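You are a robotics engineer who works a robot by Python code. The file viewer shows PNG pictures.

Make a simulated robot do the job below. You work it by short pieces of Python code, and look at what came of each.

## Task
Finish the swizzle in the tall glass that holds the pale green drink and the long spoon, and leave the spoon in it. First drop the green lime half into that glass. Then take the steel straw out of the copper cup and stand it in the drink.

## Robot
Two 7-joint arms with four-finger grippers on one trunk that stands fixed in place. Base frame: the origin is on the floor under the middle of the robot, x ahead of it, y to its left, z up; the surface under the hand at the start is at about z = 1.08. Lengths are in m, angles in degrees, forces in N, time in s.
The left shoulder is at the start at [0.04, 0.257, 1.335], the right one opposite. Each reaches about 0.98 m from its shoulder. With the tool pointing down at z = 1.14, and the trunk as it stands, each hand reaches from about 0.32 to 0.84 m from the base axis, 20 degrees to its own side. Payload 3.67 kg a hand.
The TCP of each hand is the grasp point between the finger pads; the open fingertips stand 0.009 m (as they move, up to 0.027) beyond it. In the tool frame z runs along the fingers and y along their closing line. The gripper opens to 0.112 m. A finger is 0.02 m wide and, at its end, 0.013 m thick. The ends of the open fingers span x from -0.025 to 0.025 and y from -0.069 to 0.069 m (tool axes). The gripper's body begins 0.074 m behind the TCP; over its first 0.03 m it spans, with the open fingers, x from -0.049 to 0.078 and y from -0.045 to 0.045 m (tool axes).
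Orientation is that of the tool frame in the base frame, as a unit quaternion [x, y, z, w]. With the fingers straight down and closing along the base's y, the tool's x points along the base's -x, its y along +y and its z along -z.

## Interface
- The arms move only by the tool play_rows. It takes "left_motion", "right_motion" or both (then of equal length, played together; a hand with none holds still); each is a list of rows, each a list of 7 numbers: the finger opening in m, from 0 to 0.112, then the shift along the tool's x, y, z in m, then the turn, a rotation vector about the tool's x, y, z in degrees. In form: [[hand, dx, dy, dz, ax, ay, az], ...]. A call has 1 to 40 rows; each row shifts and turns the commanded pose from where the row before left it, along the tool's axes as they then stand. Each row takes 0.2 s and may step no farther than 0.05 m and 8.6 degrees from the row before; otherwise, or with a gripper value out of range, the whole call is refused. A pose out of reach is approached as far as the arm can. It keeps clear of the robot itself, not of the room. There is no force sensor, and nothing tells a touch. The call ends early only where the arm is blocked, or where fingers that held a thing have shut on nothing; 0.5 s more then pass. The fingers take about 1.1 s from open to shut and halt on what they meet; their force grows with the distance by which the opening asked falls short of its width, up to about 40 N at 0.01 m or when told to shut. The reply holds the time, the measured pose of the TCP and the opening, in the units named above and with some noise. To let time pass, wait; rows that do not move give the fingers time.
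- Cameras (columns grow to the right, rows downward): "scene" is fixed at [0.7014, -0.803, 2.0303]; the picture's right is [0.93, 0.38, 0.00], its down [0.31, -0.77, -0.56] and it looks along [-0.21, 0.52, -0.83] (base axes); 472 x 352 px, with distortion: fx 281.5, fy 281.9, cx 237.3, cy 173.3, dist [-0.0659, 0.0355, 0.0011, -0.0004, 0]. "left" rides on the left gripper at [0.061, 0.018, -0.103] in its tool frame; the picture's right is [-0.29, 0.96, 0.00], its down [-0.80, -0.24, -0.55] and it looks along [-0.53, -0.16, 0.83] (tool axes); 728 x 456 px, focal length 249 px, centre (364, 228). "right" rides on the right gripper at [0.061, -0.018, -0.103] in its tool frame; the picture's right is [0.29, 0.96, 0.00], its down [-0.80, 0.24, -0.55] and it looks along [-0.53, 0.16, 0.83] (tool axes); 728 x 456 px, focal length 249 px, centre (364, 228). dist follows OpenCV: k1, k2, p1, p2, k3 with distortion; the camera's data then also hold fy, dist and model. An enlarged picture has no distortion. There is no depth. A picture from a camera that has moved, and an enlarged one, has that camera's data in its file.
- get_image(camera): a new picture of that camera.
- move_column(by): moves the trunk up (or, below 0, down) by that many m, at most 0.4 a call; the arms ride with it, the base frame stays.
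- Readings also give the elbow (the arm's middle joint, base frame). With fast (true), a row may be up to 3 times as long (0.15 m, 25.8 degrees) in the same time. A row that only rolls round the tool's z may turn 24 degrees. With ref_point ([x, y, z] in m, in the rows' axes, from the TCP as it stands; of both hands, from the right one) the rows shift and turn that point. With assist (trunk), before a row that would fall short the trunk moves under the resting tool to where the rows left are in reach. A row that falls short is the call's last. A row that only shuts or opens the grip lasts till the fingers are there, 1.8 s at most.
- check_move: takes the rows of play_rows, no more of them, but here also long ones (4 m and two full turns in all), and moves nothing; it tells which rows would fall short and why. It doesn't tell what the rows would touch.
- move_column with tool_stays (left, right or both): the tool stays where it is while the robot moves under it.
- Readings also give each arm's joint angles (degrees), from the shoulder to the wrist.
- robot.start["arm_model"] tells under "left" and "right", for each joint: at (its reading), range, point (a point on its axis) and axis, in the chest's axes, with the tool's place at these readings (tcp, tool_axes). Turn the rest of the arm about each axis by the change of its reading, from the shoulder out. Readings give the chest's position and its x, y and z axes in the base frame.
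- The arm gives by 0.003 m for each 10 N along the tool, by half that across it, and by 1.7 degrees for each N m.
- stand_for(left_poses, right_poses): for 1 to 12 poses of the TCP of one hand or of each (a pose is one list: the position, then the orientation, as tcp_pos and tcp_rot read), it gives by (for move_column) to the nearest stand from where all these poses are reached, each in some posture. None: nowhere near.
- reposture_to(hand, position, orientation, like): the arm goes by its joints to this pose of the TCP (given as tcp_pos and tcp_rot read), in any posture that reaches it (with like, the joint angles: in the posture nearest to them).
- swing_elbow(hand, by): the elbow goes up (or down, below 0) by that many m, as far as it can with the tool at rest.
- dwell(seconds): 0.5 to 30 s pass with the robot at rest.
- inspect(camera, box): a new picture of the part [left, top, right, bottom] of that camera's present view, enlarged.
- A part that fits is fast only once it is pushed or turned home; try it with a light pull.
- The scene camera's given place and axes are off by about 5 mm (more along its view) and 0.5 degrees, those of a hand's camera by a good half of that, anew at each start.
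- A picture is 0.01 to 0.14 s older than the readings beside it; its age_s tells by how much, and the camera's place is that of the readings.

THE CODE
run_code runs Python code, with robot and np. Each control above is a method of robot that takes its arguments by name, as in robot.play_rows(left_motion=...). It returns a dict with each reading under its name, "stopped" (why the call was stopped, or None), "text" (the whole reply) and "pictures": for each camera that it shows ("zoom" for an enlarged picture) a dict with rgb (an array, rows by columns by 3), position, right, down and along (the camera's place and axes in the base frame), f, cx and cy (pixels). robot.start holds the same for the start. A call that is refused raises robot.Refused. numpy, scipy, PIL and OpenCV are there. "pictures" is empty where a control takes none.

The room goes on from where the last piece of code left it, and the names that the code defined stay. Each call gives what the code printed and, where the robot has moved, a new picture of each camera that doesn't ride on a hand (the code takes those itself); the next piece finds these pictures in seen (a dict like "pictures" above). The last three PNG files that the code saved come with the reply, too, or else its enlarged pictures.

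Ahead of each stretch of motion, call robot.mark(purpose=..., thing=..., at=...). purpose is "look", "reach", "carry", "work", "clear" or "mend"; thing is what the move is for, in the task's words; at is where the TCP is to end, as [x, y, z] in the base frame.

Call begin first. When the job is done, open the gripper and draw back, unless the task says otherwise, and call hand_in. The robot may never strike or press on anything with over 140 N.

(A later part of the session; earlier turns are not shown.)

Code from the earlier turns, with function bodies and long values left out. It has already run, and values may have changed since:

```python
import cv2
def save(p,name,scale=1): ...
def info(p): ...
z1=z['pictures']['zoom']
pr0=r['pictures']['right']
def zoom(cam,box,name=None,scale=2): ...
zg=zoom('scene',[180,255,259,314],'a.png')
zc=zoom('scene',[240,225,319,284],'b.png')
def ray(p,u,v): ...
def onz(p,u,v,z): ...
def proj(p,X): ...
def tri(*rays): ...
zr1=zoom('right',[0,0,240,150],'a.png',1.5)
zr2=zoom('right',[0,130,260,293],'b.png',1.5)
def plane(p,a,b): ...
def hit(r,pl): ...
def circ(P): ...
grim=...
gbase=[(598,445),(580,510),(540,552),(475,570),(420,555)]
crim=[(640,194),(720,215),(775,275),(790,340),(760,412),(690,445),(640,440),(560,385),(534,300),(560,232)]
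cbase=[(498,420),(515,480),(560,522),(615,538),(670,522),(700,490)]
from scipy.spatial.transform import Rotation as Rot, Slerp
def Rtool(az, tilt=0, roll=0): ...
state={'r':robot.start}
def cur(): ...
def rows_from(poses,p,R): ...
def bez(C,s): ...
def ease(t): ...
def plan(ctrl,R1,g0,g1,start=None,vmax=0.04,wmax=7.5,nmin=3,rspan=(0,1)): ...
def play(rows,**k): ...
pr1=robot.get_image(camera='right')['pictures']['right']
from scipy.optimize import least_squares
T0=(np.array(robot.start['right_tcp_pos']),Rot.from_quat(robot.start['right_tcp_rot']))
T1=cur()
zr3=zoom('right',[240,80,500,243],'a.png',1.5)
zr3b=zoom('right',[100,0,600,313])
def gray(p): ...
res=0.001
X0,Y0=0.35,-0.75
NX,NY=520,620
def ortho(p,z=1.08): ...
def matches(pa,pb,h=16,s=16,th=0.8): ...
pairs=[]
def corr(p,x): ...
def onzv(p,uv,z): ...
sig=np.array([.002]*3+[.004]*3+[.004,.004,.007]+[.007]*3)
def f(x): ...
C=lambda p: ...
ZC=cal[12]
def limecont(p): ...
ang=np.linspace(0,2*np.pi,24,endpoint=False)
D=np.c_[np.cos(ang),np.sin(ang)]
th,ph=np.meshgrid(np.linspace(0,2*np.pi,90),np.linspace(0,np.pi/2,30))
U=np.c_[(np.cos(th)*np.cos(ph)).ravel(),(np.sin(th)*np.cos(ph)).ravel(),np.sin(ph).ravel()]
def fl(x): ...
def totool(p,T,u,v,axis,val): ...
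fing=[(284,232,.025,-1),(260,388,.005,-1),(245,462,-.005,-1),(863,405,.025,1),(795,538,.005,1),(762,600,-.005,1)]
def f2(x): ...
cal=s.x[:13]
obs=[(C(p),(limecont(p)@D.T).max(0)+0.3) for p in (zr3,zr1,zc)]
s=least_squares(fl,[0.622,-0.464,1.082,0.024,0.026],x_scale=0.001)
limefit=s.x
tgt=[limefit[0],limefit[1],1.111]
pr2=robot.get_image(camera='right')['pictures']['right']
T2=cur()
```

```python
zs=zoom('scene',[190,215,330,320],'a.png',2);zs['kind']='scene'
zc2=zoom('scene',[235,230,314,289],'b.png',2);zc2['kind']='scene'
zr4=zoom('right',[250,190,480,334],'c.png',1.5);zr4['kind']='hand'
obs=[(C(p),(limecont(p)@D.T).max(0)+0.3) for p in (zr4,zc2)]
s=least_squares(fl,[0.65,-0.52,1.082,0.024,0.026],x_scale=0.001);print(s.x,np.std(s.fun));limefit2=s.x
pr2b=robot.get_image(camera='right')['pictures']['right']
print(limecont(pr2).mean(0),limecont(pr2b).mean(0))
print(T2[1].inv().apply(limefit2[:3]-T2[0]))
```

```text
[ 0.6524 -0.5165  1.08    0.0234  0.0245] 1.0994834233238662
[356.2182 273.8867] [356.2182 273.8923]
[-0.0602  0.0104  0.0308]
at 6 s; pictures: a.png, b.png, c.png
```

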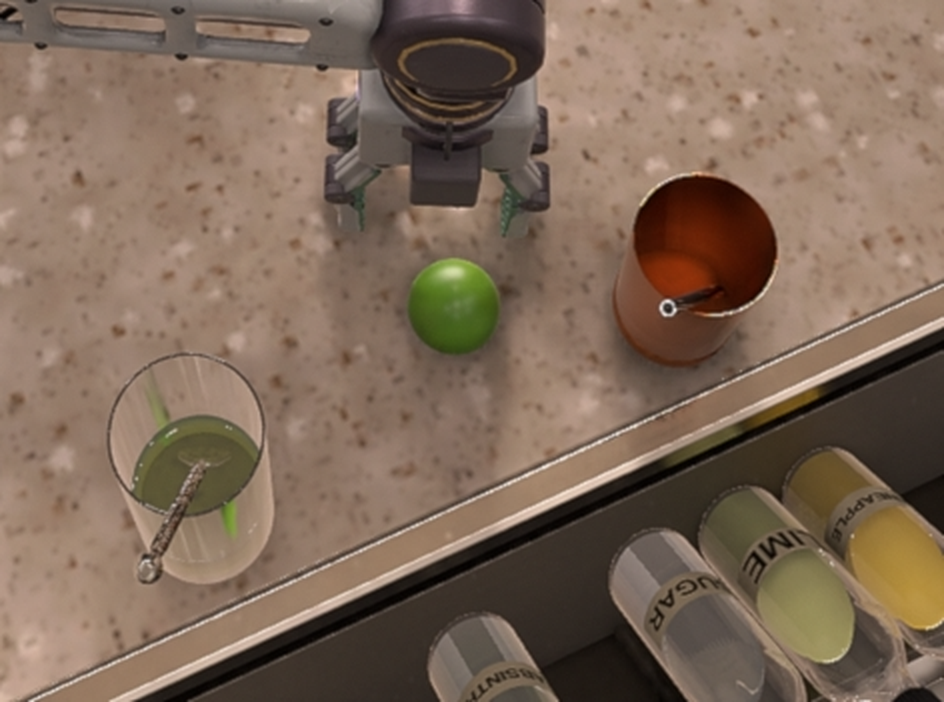

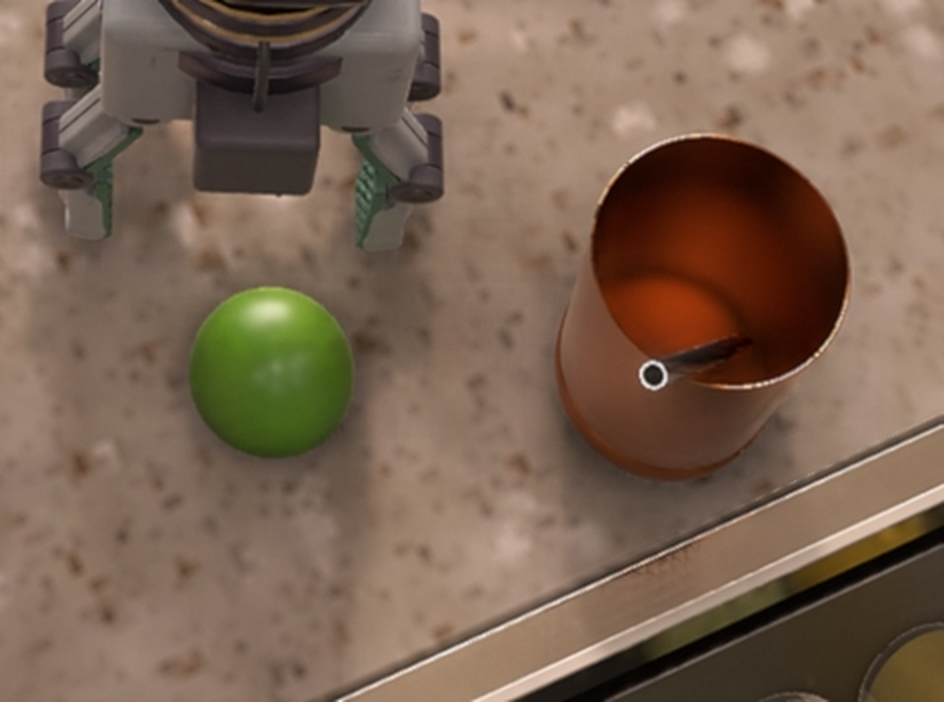

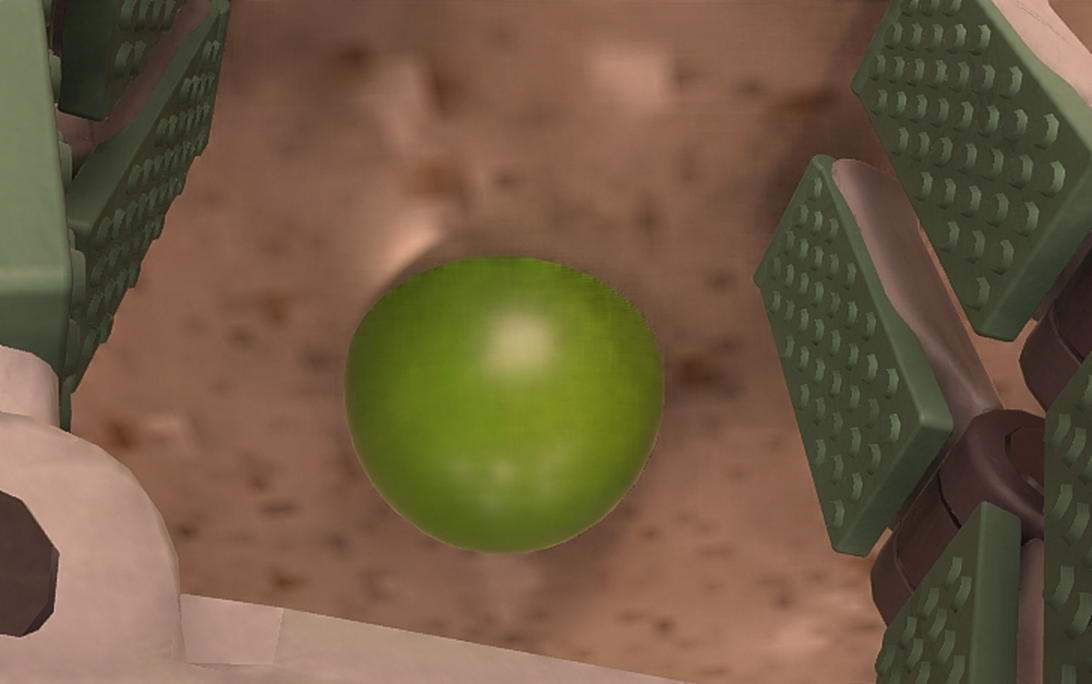

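```python
m=matches(pr1,pr2);print(len(m),np.median([k[2] for k in m],0))
pairs.append((pr1,pr2,np.array([k[0] for k in m]),np.array([k[1] for k in m])))
s=least_squares(f2,np.r_[cal,0.0365],x_scale=0.003);print(s.x)
zt=float(np.clip(s.x[12],1.0795,1.082))+0.0264+0.003
tgt=np.array([limefit2[0],limefit2[1],zt])
robot.mark(purpose='reach',thing='green lime half',at=tgt.tolist())
mid=tgt+Rtool(-70).apply([0.035,0,-0.004])
r=play(plan([mid,tgt],Rtool(-70),0.072,0.072,vmax=0.018))
pr3=robot.get_image(camera='right')['pictures']['right'];save(pr3,'a.png',1.5);pr3['kind']='hand';T3=cur()
zr5=zoom('right',[240,110,500,273],'b.png',1.5);zr5['kind']='hand'
```

```text
59 [ 0.0009 -0.0007  0.    ]
[ 0.0007 -0.0009  0.0053 -0.0012 -0.0088  0.0088 -0.0023 -0.0003 -0.0033
 -0.0011 -0.0013  0.0084  1.076   0.0351]
clock: 7.2
left_tcp_pos: [0.3513, -0.0243, 1.5109]
left_tcp_rot: [0.0, 1.0, 0.0, -0.001]
left_grip_width: 0.1119
left_joint angles: [126.0, 17.2, -70.4, 90.9, -51.3, 115.1, -91.1]
left_elbow: [0.3151, 0.3305, 1.5498]
right_tcp_pos: [0.6508, -0.5177, 1.1086]
right_tcp_rot: [0.575, 0.818, 0.002, -0.001]
right_grip_width: 0.0717
right_joint angles: [95.4, 59.6, -98.3, 68.5, -86.1, 87.3, -101.2]
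right_elbow: [0.2438, -0.5419, 1.3484]
right joints allow a turn about the tool's z of: [270.0, -70.0]
trunk travel left (down, up): [-0.455, 0.059]
chest position: [0.0064, -0.0036, 1.3339]
chest axes: [[1.0, 0.0, -0.0046], [0.0, 1.0, 0.0021], [0.0046, -0.0021, 1.0]]
at 7 s; pictures: scene, a.png, b.png
```

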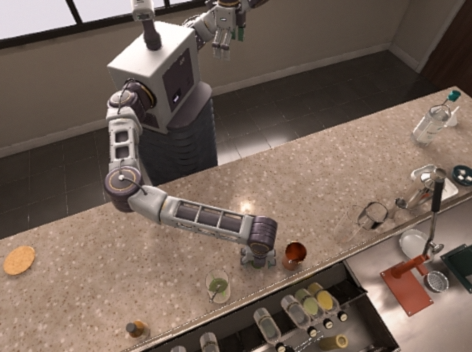

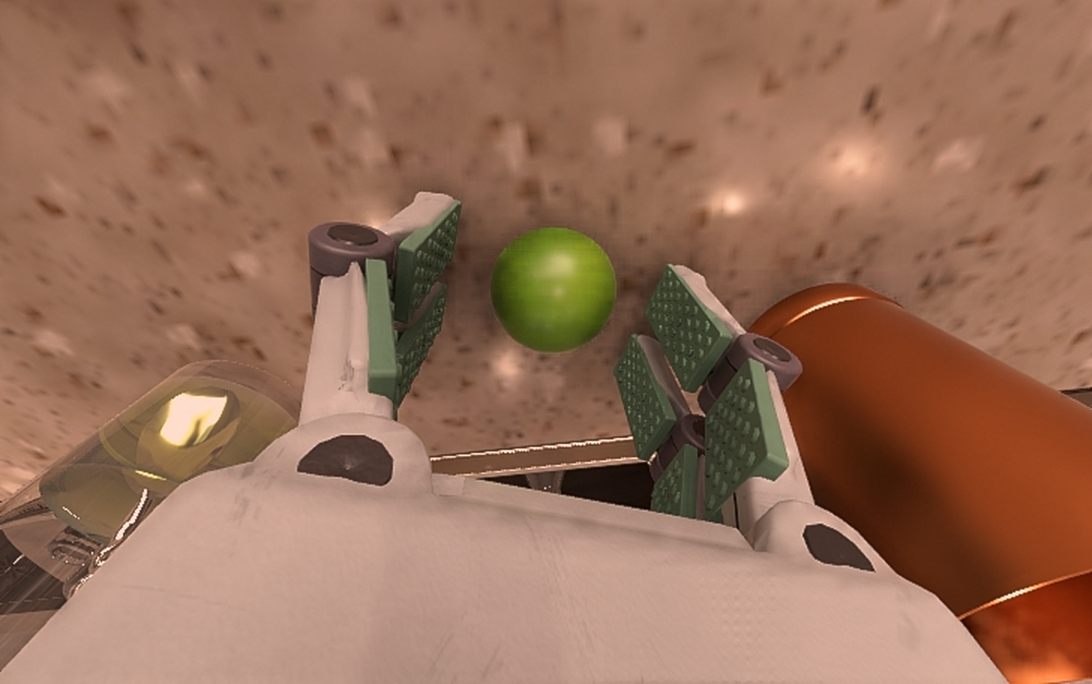

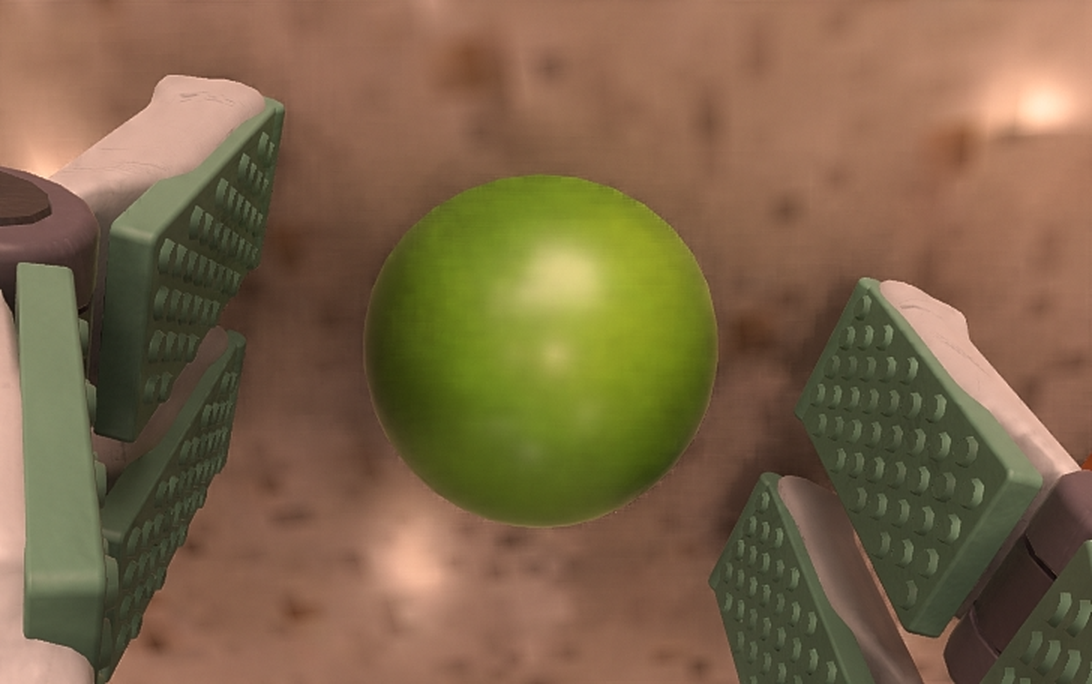

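```python
zr6=zoom('right',[0,230,260,420],'a.png',1.5);zr6['kind']='hand';print(info(zr6))
zr7=zoom('right',[440,170,728,440],'b.png',1.5);zr7['kind']='hand';print(info(zr7))
for i,ps in enumerate(((pr0,zr1,zr2),(pr1,zr3,zr3b),(pr2,zr4),(pr3,zr5,zr6,zr7))):
    for p_ in ps:p_['pose']=i
for a,b in ((pr1,pr3),(pr2,pr3)):
    m=matches(a,b);print(len(m),np.median([k[2] for k in m],0))
    pairs.append((a,b,np.array([k[0] for k in m]),np.array([k[1] for k in m])))
def corr(p,x):
    k=x[:6] if p['kind']=='hand' else x[6:12]
    if 'pose' in p and len(x)>14: k=k+x[14+6*p['pose']:20+6*p['pose']]
    M=np.array([p['right'],p['down'],p['along']]).T
    M2=M@Rot.from_rotvec(k[3:]).as_matrix()
    q=dict(p);q['position']=np.array(p['position'])+M@k[:3];q['right'],q['down'],q['along']=M2.T
    return q
def f3(x):
    q=corr(zr3,x[:13])
    P=np.array([totool(q,T1,u/1.5,v/1.5,0,xx) for u,v,xx,sg in fing]);sg=np.array([k[3] for k in fing])
    return np.r_[f(x),(P[:,1]-sg*x[13])/0.0007,(P[:,2]-0.0228)/0.002,(x[13]-0.0365)/0.001,x[14:]/np.tile([.0005]*3+[.002]*3,4)]
s=least_squares(f3,np.r_[cal[:13],0.0365,np.zeros(24)],x_scale=0.003);cal=s.x;print(s.x[:14],s.x[14:].reshape(-1,6))
def fl(x):
    P=x[:3]+Rot.from_euler('z',x[6]).apply(U*[x[3],x[5],x[4]])
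    return np.concatenate([(proj(p,P)@D.T).max(0)-o for p,o in obs])
obs=[(C(p),(limecont(p)@D.T).max(0)+0.3) for p in (zr4,zc2,zr5)]
s=least_squares(fl,[0.65,-0.52,1.082,0.023,0.026,0.025,0.3],x_scale=0.001);print(s.x,np.std(s.fun));limefit2=s.x
print(T3[1].inv().apply(limefit2[:3]-T3[0]))
```

```text
{'position': [0.6124, -0.4666, 1.2109], 'right': [0.8029, 0.596, 0.0033], 'down': [0.4953, -0.6703, 0.5525], 'along': [0.3316, -0.442, -0.8334], 'f': 597.2, 'cx': 873.6, 'cy': -4.8, 'age_s': 0.025, 'rgb': (456, 728, 3), 'kind': 'hand'}
{'position': [0.6124, -0.4666, 1.2109], 'right': [0.8029, 0.596, 0.0033], 'down': [0.4953, -0.6703, 0.5525], 'along': [0.3316, -0.442, -0.8334], 'f': 420.3, 'cx': 113.2, 'cy': 98.0, 'age_s': 0.025, 'rgb': (456, 728, 3), 'kind': 'hand'}
15 [-0.0008  0.0015  0.    ]
20 [-0.0016  0.002   0.    ]
[-0.001  -0.0003  0.0018  0.0017 -0.0019  0.0018 -0.0043 -0.0007  0.0016
 -0.0007 -0.0027 -0.0008  1.0794  0.0363] [[ 0.0004 -0.0002  0.0001  0.0015  0.001   0.0023]
 [-0.0002 -0.0001  0.0012 -0.0003 -0.0006 -0.0008]
 [ 0.0001 -0.0004 -0.0012  0.0007  0.0003 -0.0006]
 [ 0.0001  0.001   0.0001 -0.0021  0.     -0.0002]]
[ 0.6523 -0.5167  1.0794  0.0234  0.0251  0.0238  0.6563] 0.8445033218776287
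[0.0003 0.0017 0.0292]
at 7 s; pictures: a.png, b.png
```

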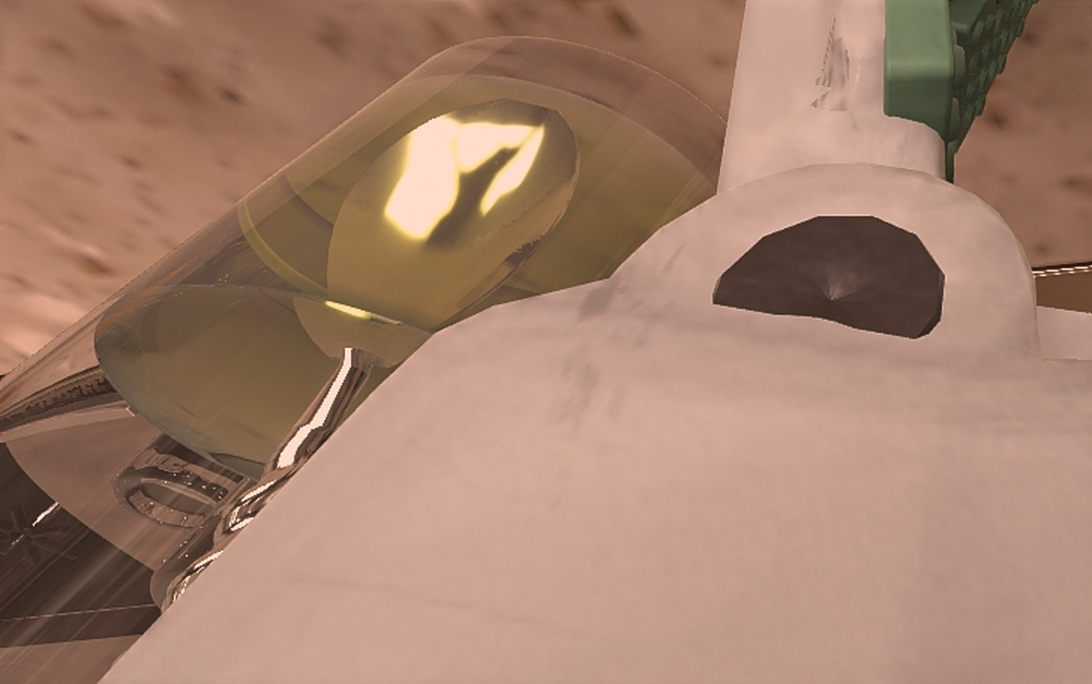

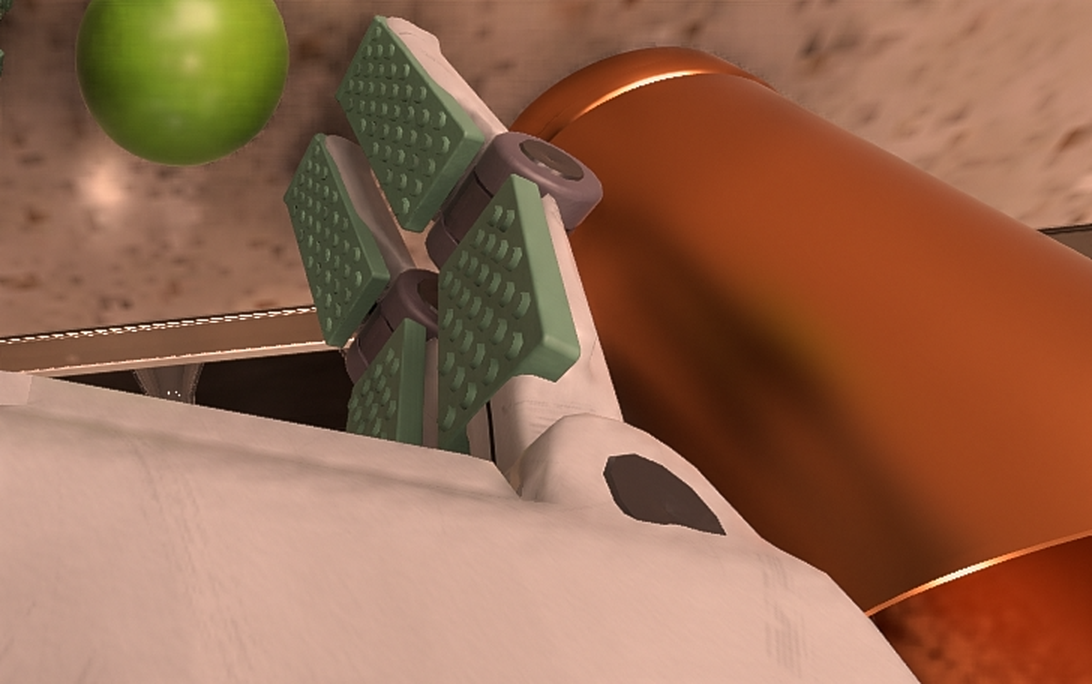

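```python
robot.mark(purpose='reach',thing='green lime half',at=cur()[0].tolist())
r=play([[0.039,0,0,0,0,0,0]])
pr4=robot.get_image(camera='right')['pictures']['right'];save(pr4,'a.png',1.5);pr4['kind']='hand';T4=cur()
zr8=zoom('right',[240,110,500,273],'b.png',1.5);zr8['kind']='hand'
ZC=cal[12]
print('gbase',circ(onzv(C(zg),np.array(gbase)/2,ZC)),circ(onzv(C(zr1),np.array([(232,5),(255,50),(271,100),(273,140),(262,175),(240,193)])/1.5,ZC)),circ(onzv(C(zr6),np.array([(450,48),(490,37),(540,38),(600,50),(660,74),(720,116)])/1.5,ZC)))
for z in (1.22,1.23,1.24,1.25):print(z,circ(onzv(C(zg),np.array(grim)/2,z)))
print('spoon at rim',onz(C(zg),428/2,437/2,1.238),'neck',tri(ray(C(zg),472/2,355/2),ray(C(zr6),355/1.5,352/1.5)),[onz(C(zg),375/2,543/2,z) for z in (1.34,1.37,1.4)])
print('straw top',tri(ray(C(zr2),106/1.5,487/1.5),ray(C(zc),595/2,433/2)),onz(C(zc),346,201,1.085))
print('cbase',circ(onzv(C(zc),np.array(cbase)/2,ZC)),circ(onzv(C(zc),np.array(crim)/2,1.18)))
```

```text
clock: 8.0
left_tcp_pos: [0.3514, -0.0242, 1.5109]
left_tcp_rot: [0.0, 1.0, 0.0, -0.001]
left_grip_width: 0.1119
left_joint angles: [126.0, 17.2, -70.4, 90.9, -51.3, 115.1, -91.1]
left_elbow: [0.3151, 0.3305, 1.5498]
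right_tcp_pos: [0.6506, -0.5173, 1.1088]
right_tcp_rot: [0.575, 0.818, 0.002, -0.001]
right_grip_width: 0.0414
right_joint angles: [95.4, 59.6, -98.3, 68.5, -86.1, 87.3, -101.2]
right_elbow: [0.2465, -0.5454, 1.3493]
right joints allow a turn about the tool's z of: [270.0, -70.0]
trunk travel left (down, up): [-0.455, 0.059]
chest position: [0.0064, -0.0035, 1.3339]
chest axes: [[1.0, 0.0, -0.0045], [0.0, 1.0, 0.002], [0.0045, -0.002, 1.0]]
gbase (array([ 0.5758, -0.6551]), np.float64(0.03196146455434752), np.float64(0.00011516119730285875)) (array([ 0.5744, -0.6571]), np.float64(0.03415907415442774), np.float64(7.727547025509664e-05)) (array([ 0.5743, -0.6568]), np.float64(0.03324595086486157), np.float64(9.191014209098605e-05))
1.22 (array([ 0.5724, -0.6516]), np.float64(0.032688960943246234), np.float64(0.0002162853719250767))
1.23 (array([ 0.5739, -0.6535]), np.float64(0.03228508382300927), np.float64(0.0002136131330210361))
1.24 (array([ 0.5755, -0.6554]), np.float64(0.03188120670274832), np.float64(0.00021094089411697762))
1.25 (array([ 0.577 , -0.6572]), np.float64(0.03147732958250302), np.float64(0.0002082686552129341))
spoon at rim [ 0.5842 -0.6831  1.238 ] neck (array([ 0.5704, -0.6438,  1.1296]), [0.0006774293771241454, 0.000677429377124005]) [array([ 0.5973, -0.7202,  1.34  ]), array([ 0.6016, -0.7238,  1.37  ]), array([ 0.6059, -0.7274,  1.4   ])]
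straw top (array([ 0.7436, -0.5394,  1.2642]), [0.00010677925724647734, 0.00010677925724677655]) [ 0.7778 -0.4586  1.085 ]
cbase (array([ 0.757 , -0.4736]), np.float64(0.03069467662550056), np.float64(9.491842048618881e-05)) (array([ 0.7563, -0.4746]), np.float64(0.03350198338412988), np.float64(9.108993153240842e-05))
at 8 s; pictures: scene, a.png, b.png
```

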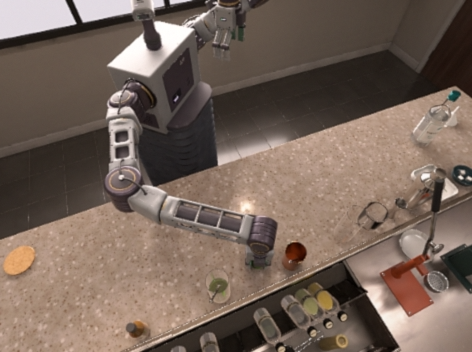

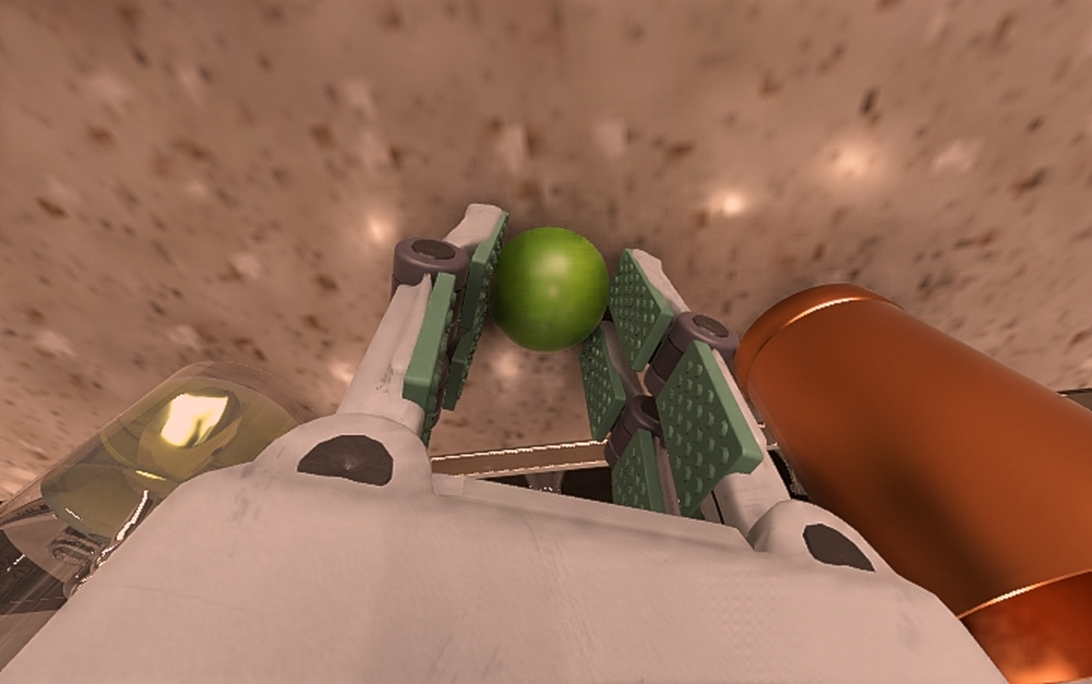

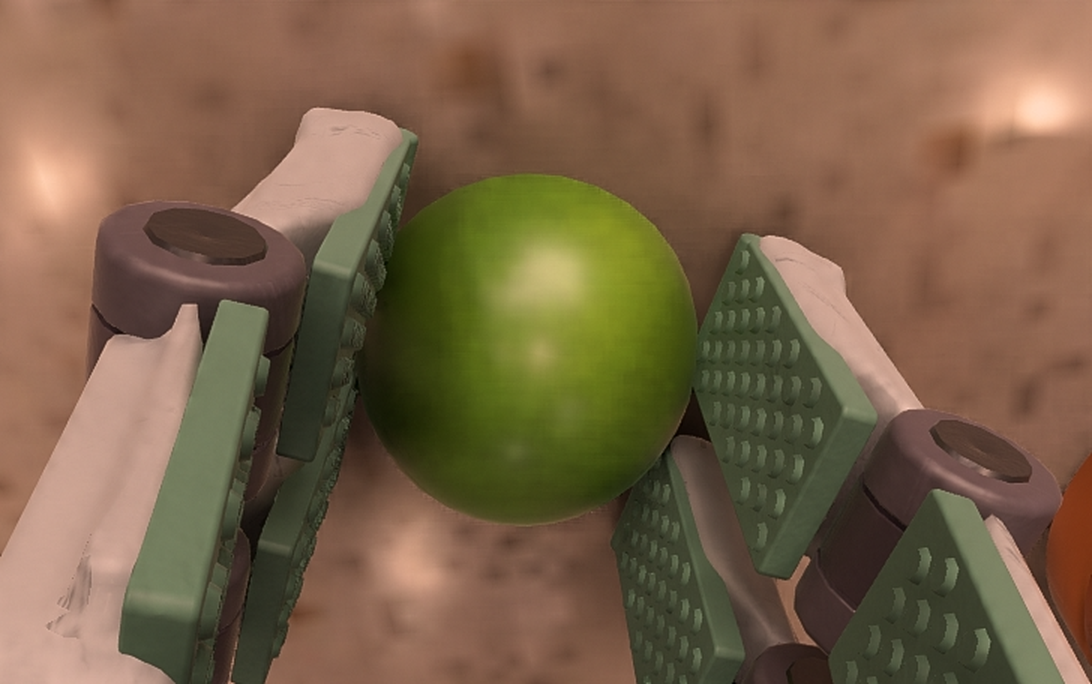

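```python
G=np.array([0.575,-0.656,1.238])
Rrel=Rtool(-70,30)
hd=np.array([np.cos(np.radians(-70)),np.sin(np.radians(-70)),0])
base=G+[0,0,0.021]-0.001*hd
tgt=base-Rrel.apply([0,0,0.029]);print(tgt)
p,R=cur()
rows=plan([p+[0,0,0.15],[0.61,-0.56,1.35],tgt-0.02*hd+[0,0,0.035],tgt],Rrel,0.039,0.039,vmax=0.03,rspan=(0.15,0.95))
q,S=p.copy(),R
for w in rows:
    q=q+S.apply(w[1:4]);S=S*Rot.from_rotvec(w[4:],degrees=True);b=q+S.apply([0,0,0.029]);print(b,round(np.linalg.norm(b[:2]-G[:2]),3))
chk=robot.check_move(right_motion=rows)['text'];print(chk)
if 'every row' in chk:
    robot.mark(purpose='carry',thing='green lime half',at=tgt.tolist())
    r=play(rows)
    pr5=robot.get_image(camera='right')['pictures']['right'];save(pr5,'a.png',1.5);pr5['kind']='hand';T5=cur()
    zr9=zoom('right',[190,50,550,276],'b.png',1.5);zr9['kind']='hand'
    zg2=zoom('scene',[180,255,259,314],'c.png');zg2['kind']='scene'
```

```text
[ 0.5697 -0.6414  1.2841]
[ 0.6506 -0.5172  1.0846] 0.158
[ 0.6504 -0.5174  1.098 ] 0.158
[ 0.6496 -0.5183  1.1183] 0.157
[ 0.6476 -0.5204  1.1434] 0.154
[ 0.6443 -0.5246  1.1711] 0.149
[ 0.6395 -0.5317  1.1991] 0.14
[ 0.6328 -0.5412  1.2252] 0.129
[ 0.6247 -0.5529  1.2477] 0.114
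[ 0.6154 -0.5663  1.2653] 0.098
[ 0.6058 -0.5809  1.2773] 0.081
[ 0.5966 -0.5957  1.2839] 0.064
[ 0.5885 -0.61    1.2855] 0.048
[ 0.5821 -0.6229  1.2834] 0.034
[ 0.5776 -0.6338  1.279 ] 0.022
[ 0.575  -0.6424  1.2734] 0.014
[ 0.5741 -0.6487  1.268 ] 0.007
[ 0.5741 -0.6525  1.2633] 0.004
[ 0.5745 -0.6544  1.2601] 0.002
[ 0.5747 -0.6551  1.259 ] 0.001
every row is in reach
clock: 12.4
left_tcp_pos: [0.3515, -0.0242, 1.5108]
left_tcp_rot: [0.0, 1.0, 0.0, -0.001]
left_grip_width: 0.1119
left_joint angles: [125.9, 17.3, -70.5, 91.0, -51.3, 115.1, -91.2]
left_elbow: [0.3137, 0.332, 1.548]
right_tcp_pos: [0.5707, -0.6422, 1.2843]
right_tcp_rot: [0.553, 0.792, -0.15, 0.212]
right_grip_width: 0.0414
right_joint angles: [113.8, 76.7, -98.5, 89.8, -115.0, 99.2, -103.2]
right_elbow: [0.1444, -0.5911, 1.3776]
right joints allow a turn about the tool's z of: [270.0, -70.0]
trunk travel left (down, up): [-0.455, 0.059]
chest position: [0.0058, -0.0038, 1.3347]
chest axes: [[1.0, 0.0, -0.0041], [0.0, 1.0, 0.0023], [0.0041, -0.0023, 1.0]]
at 12 s; pictures: scene, a.png, b.png, c.png
```

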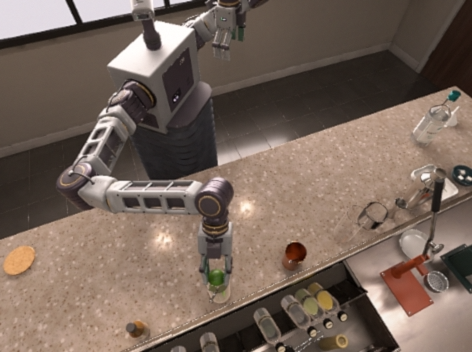

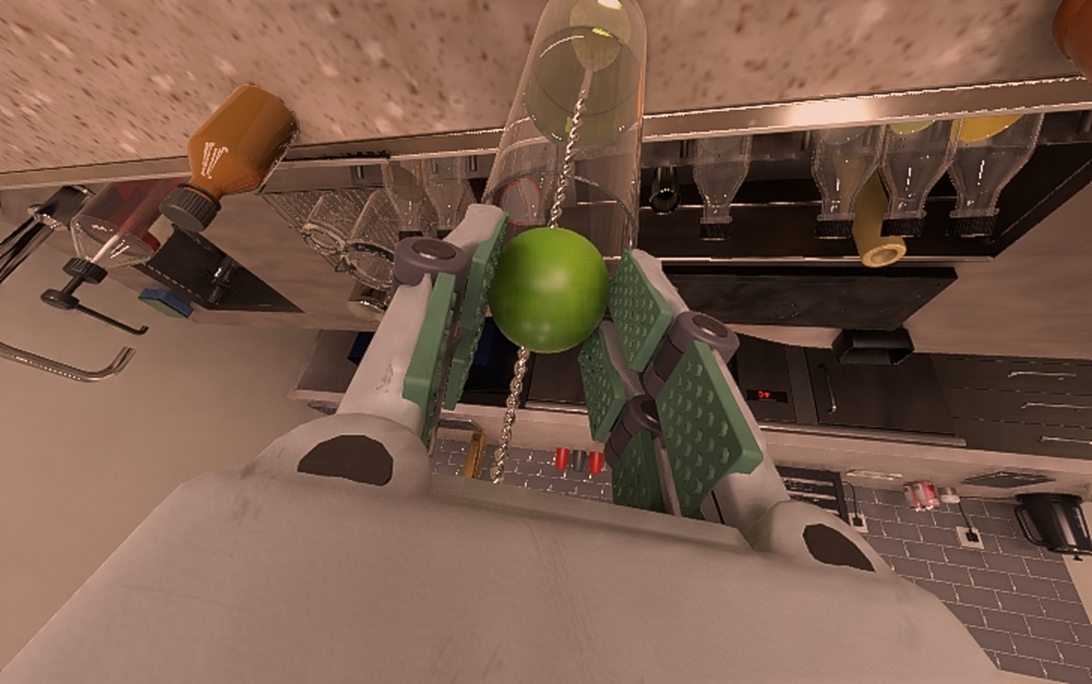

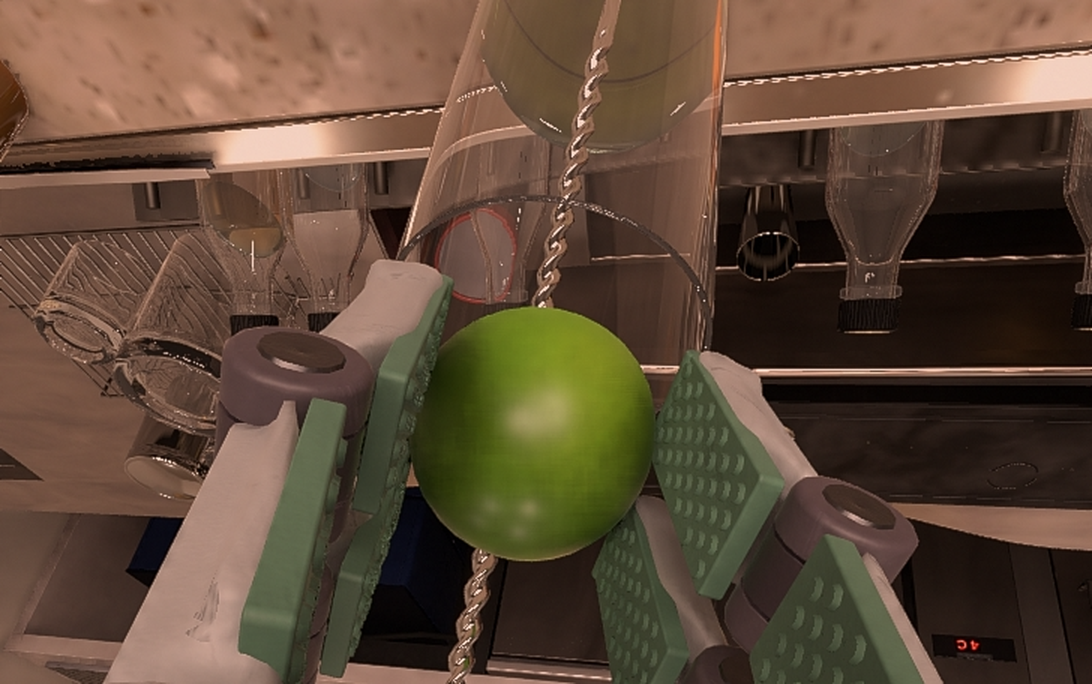

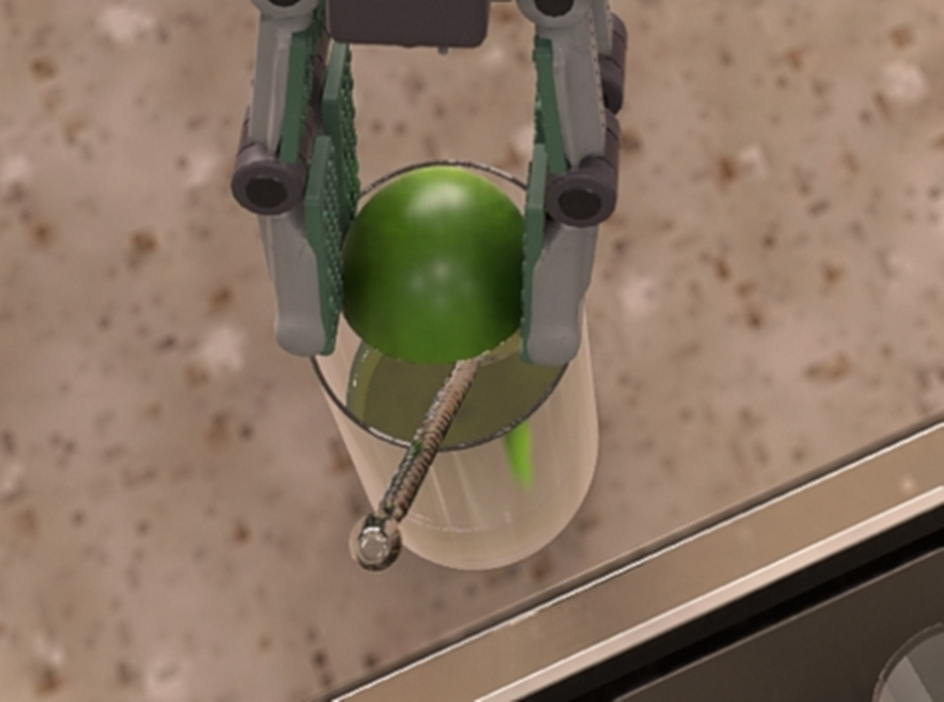

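```python
rim9=np.array([(402,255),(430,226),(470,205),(520,198),(580,204),(630,222),(675,256),(700,292),(708,330)])/1.5
for z in (1.225,1.23,1.235,1.24,1.245):print(z,circ(onzv(C(zr9),rim9,z)),circ(onzv(C(zg),np.array(grim)/2,z)))
def fl2(x):
    P=x[:3]+T5[1].apply(U*[0.0238,0.0234,-0.0255])
    return np.concatenate([(proj(p,P)@D.T).max(0)-o for p,o in obs])
obs=[(C(zr9),np.array([(540,306),(600,320),(640,365),(655,430),(640,495),(595,543),(530,561),(465,540),(425,495),(412,430),(430,365),(470,322)])/1.5),(C(zg2),np.array([(438,167),(490,182),(522,220),(520,325),(485,352),(435,362),(385,352),(350,320),(342,250),(375,192)])/2)]
def fl3(x):
    P=x[:3]+T5[1].apply(U*[0.0238,0.0234,-0.0255]);out=[]
    for p_,o in obs:
        h=cv2.convexHull(proj(p_,P).astype(np.float32))
        out+=[cv2.pointPolygonTest(h,(float(u),float(v)),True) for u,v in o]
    return np.array(out)
s=least_squares(fl3,base,diff_step=2e-4);print('lime base',s.x,np.std(s.fun),'by tcp',T5[0]+T5[1].apply([0,0,0.029]))
```

```text
1.225 (array([ 0.5796, -0.6659]), np.float64(0.035132142120706186), np.float64(8.64260535257699e-05)) (array([ 0.5732, -0.6525]), np.float64(0.03248702238313592), np.float64(0.00021494925247305))
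1.23 (array([ 0.5769, -0.6611]), np.float64(0.03363051851719311), np.float64(8.273201740667826e-05)) (array([ 0.5739, -0.6535]), np.float64(0.03228508382300927), np.float64(0.0002136131330210361))
1.235 (array([ 0.5743, -0.6563]), np.float64(0.032128894913675723), np.float64(7.9037981287655e-05)) (array([ 0.5747, -0.6544]), np.float64(0.03208314526287893), np.float64(0.00021227701356901082))
1.24 (array([ 0.5716, -0.6515]), np.float64(0.03062727131015519), np.float64(7.534394516861518e-05)) (array([ 0.5755, -0.6554]), np.float64(0.03188120670274832), np.float64(0.00021094089411697762))
1.245 (array([ 0.569 , -0.6467]), np.float64(0.02912564770664533), np.float64(7.164990904952065e-05)) (array([ 0.5762, -0.6563]), np.float64(0.03167926814263058), np.float64(0.0002096047746649896))
lime base [ 0.5751 -0.6555  1.2593] 1.2711939988353531 by tcp [ 0.5756 -0.6559  1.2592]
at 12 s; pictures: none, as the robot has not moved
```

```python
G=np.array([0.5745,-0.6557,1.235])
p,R=cur()
d=np.array([-0.0005,-0.001,-0.009])
robot.mark(purpose='carry',thing='green lime half',at=(p+d).tolist())
dl=R.inv().apply(d)/2
r=play([[0.039,*dl.tolist(),0,0,0],[0.039,*dl.tolist(),0,0,0],[0.039,0,0,0,0,0,0],[0.062,0,0,0,0,0,0]])
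pr6=robot.get_image(camera='right')['pictures']['right'];save(pr6,'a.png',1.5);pr6['kind']='hand';T6=cur()
zr10=zoom('right',[200,0,560,226],'b.png',1.5);zr10['kind']='hand'
zg3=zoom('scene',[180,255,259,314],'c.png');zg3['kind']='scene'
```

```text
clock: 13.5
left_tcp_pos: [0.3512, -0.0241, 1.5109]
left_tcp_rot: [0.0, 1.0, 0.0, -0.001]
left_grip_width: 0.1119
left_joint angles: [125.9, 17.3, -70.5, 91.0, -51.3, 115.1, -91.2]
left_elbow: [0.3137, 0.332, 1.548]
right_tcp_pos: [0.5688, -0.6418, 1.2753]
right_tcp_rot: [0.552, 0.792, -0.15, 0.213]
right_grip_width: 0.0619
right_joint angles: [113.0, 77.3, -98.7, 90.4, -115.4, 98.4, -102.8]
right_elbow: [0.1414, -0.5923, 1.3737]
right joints allow a turn about the tool's z of: [270.0, -70.0]
trunk travel left (down, up): [-0.455, 0.059]
chest position: [0.0055, -0.0037, 1.3347]
chest axes: [[1.0, 0.0, -0.0039], [0.0, 1.0, 0.0022], [0.0039, -0.0022, 1.0]]
at 14 s; pictures: scene, a.png, b.png, c.png
```

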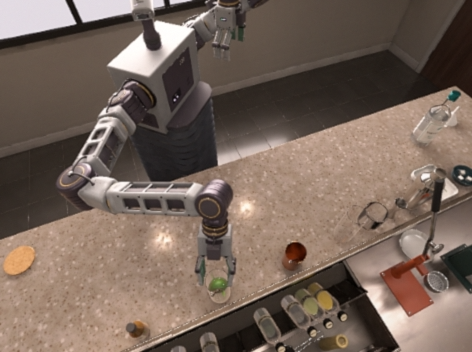

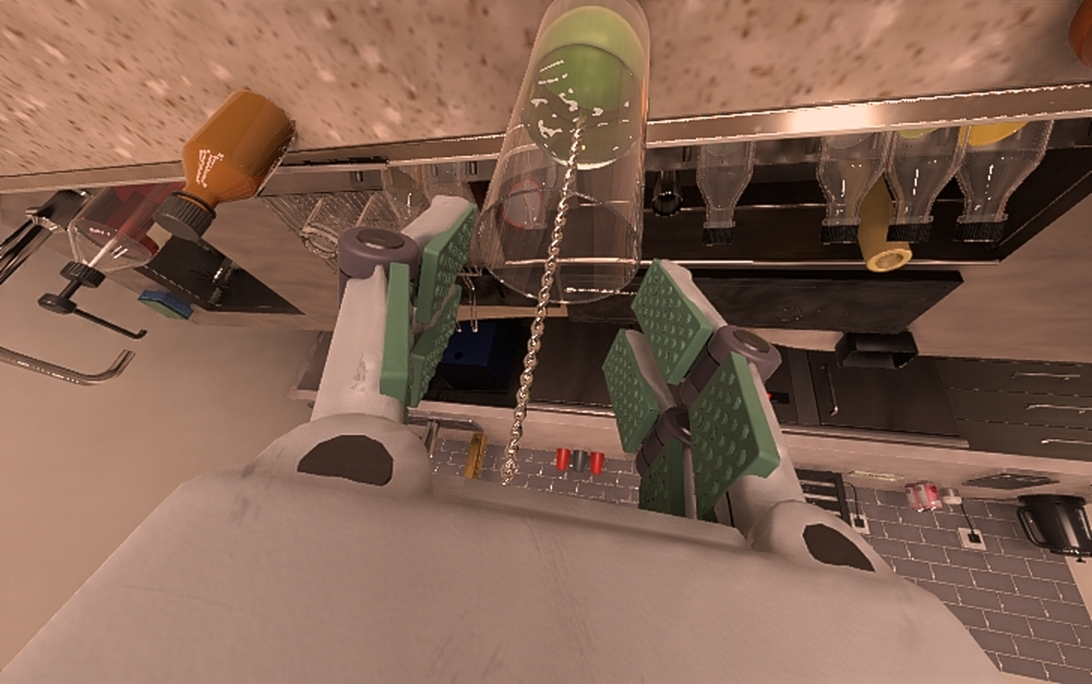

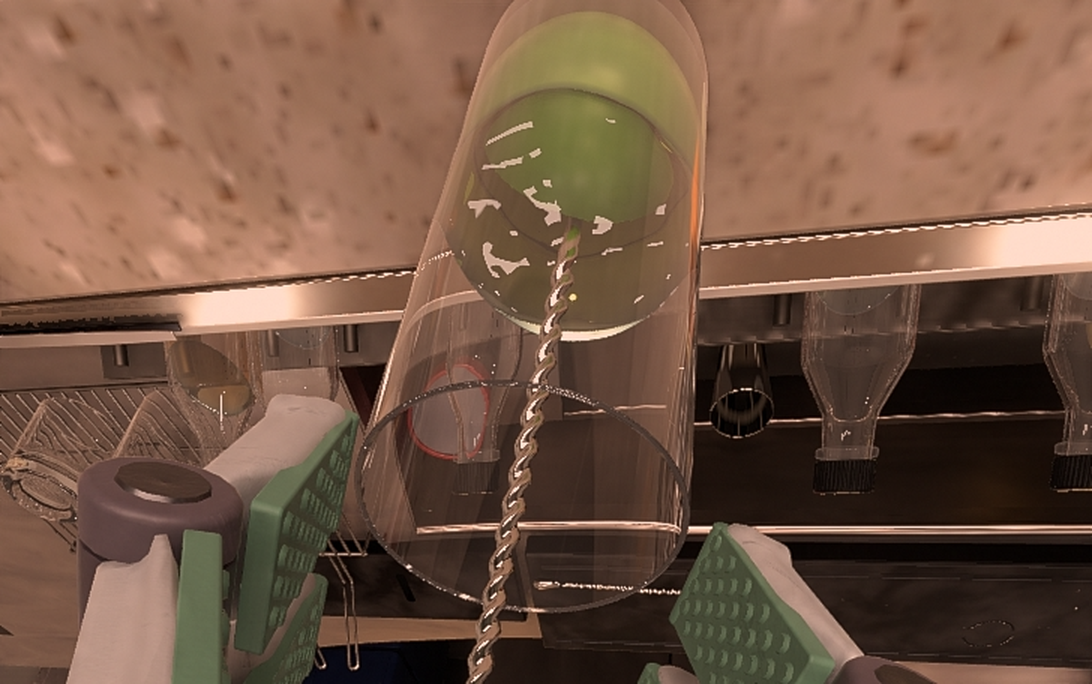

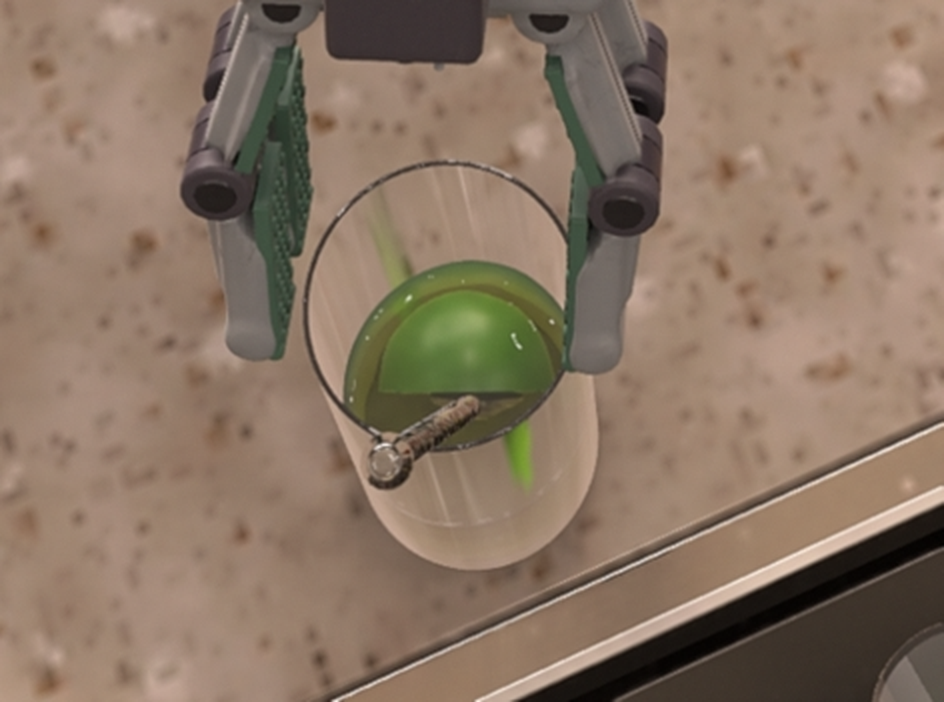

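```python
zr11=zoom('right',[290,0,480,119],'a.png',1.5);zr11['kind']='hand'
zg4=zoom('scene',[195,270,242,305],'b.png');zg4['kind']='scene'
zc3=zoom('scene',[270,238,317,273],'c.png');zc3['kind']='scene'
rim10=np.array([(358,475),(375,428),(430,395),(510,384),(590,400),(655,440),(686,505),(665,565),(600,602),(530,611),(440,590),(380,540)])/1.5
for z in (1.232,1.235,1.238):print(z,circ(onzv(C(zr10),rim10,z)))
pls=plane(C(zr10),(570/1.5,245/1.5),(481/1.5,675/1.5))
for uv in ((468,406),(425,438),(388,463)):print('spoon',hit(ray(C(zg3),uv[0]/2,uv[1]/2),pls))
print([onz(C(zg3),194,231.5,z) for z in (1.34,1.36,1.38)],onz(C(zg3),234,203,1.132))
for z in (1.11,1.12,1.13):print(z,onzv(C(zg3),np.array([(379,392),(552,392),(466,292),(432,398),(522,398)])/2,z))
AM=robot.start['arm_model']['right']
def fk(q,chest=np.array([0.006,-0.003,1.3345])):
    pts=np.array(AM['point']);ax=np.array(AM['axis']);R=Rot.identity();t=np.zeros(3);J=[]
    for i in range(7):
        J.append(R.apply(pts[i])+t)
        Ri=Rot.from_rotvec(ax[i]/np.linalg.norm(ax[i])*np.radians(q[i]-AM['at'][i]))
        t=R.apply(pts[i]-Ri.apply(pts[i]))+t;R=R*Ri
    return R.apply(AM['tcp'])+t+chest,R*Rot.from_matrix(np.array(AM['tool_axes']).T),np.array(J)+chest
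print(fk(state['r']['right_joint angles'])[0],fk(state['r']['right_joint angles'])[1].as_quat())
```

```text
1.232 (array([ 0.5768, -0.6598]), np.float64(0.033591482468578994), np.float64(0.00042652419075804376))
1.235 (array([ 0.575 , -0.6567]), np.float64(0.03260046026029082), np.float64(0.0004139407941839991))
1.238 (array([ 0.5733, -0.6536]), np.float64(0.03160943805201821), np.float64(0.0004013573976100037))
spoon [ 0.5772 -0.6582  1.1441]
spoon [ 0.5909 -0.6913  1.2887]
spoon [ 0.5993 -0.7115  1.3791]
[array([ 0.5934, -0.706 ,  1.34  ]), array([ 0.5964, -0.7088,  1.36  ]), array([ 0.5994, -0.7116,  1.38  ])] [ 0.5756 -0.6563  1.132 ]
1.11 [[ 0.5492 -0.6584  1.11  ]
 [ 0.5919 -0.641   1.11  ]
 [ 0.5601 -0.6263  1.11  ]
 [ 0.5629 -0.6545  1.11  ]
 [ 0.5851 -0.6454  1.11  ]]
1.12 [[ 0.5508 -0.66    1.12  ]
 [ 0.5931 -0.6428  1.12  ]
 [ 0.5616 -0.6282  1.12  ]
 [ 0.5644 -0.6561  1.12  ]
 [ 0.5863 -0.6471  1.12  ]]
1.13 [[ 0.5524 -0.6616  1.13  ]
 [ 0.5942 -0.6445  1.13  ]
 [ 0.5631 -0.6302  1.13  ]
 [ 0.5658 -0.6577  1.13  ]
 [ 0.5876 -0.6488  1.13  ]]
[ 0.5651 -0.6411  1.2832] [ 0.5527  0.7905 -0.1496  0.2174]
at 14 s; pictures: a.png, b.png, c.png
```

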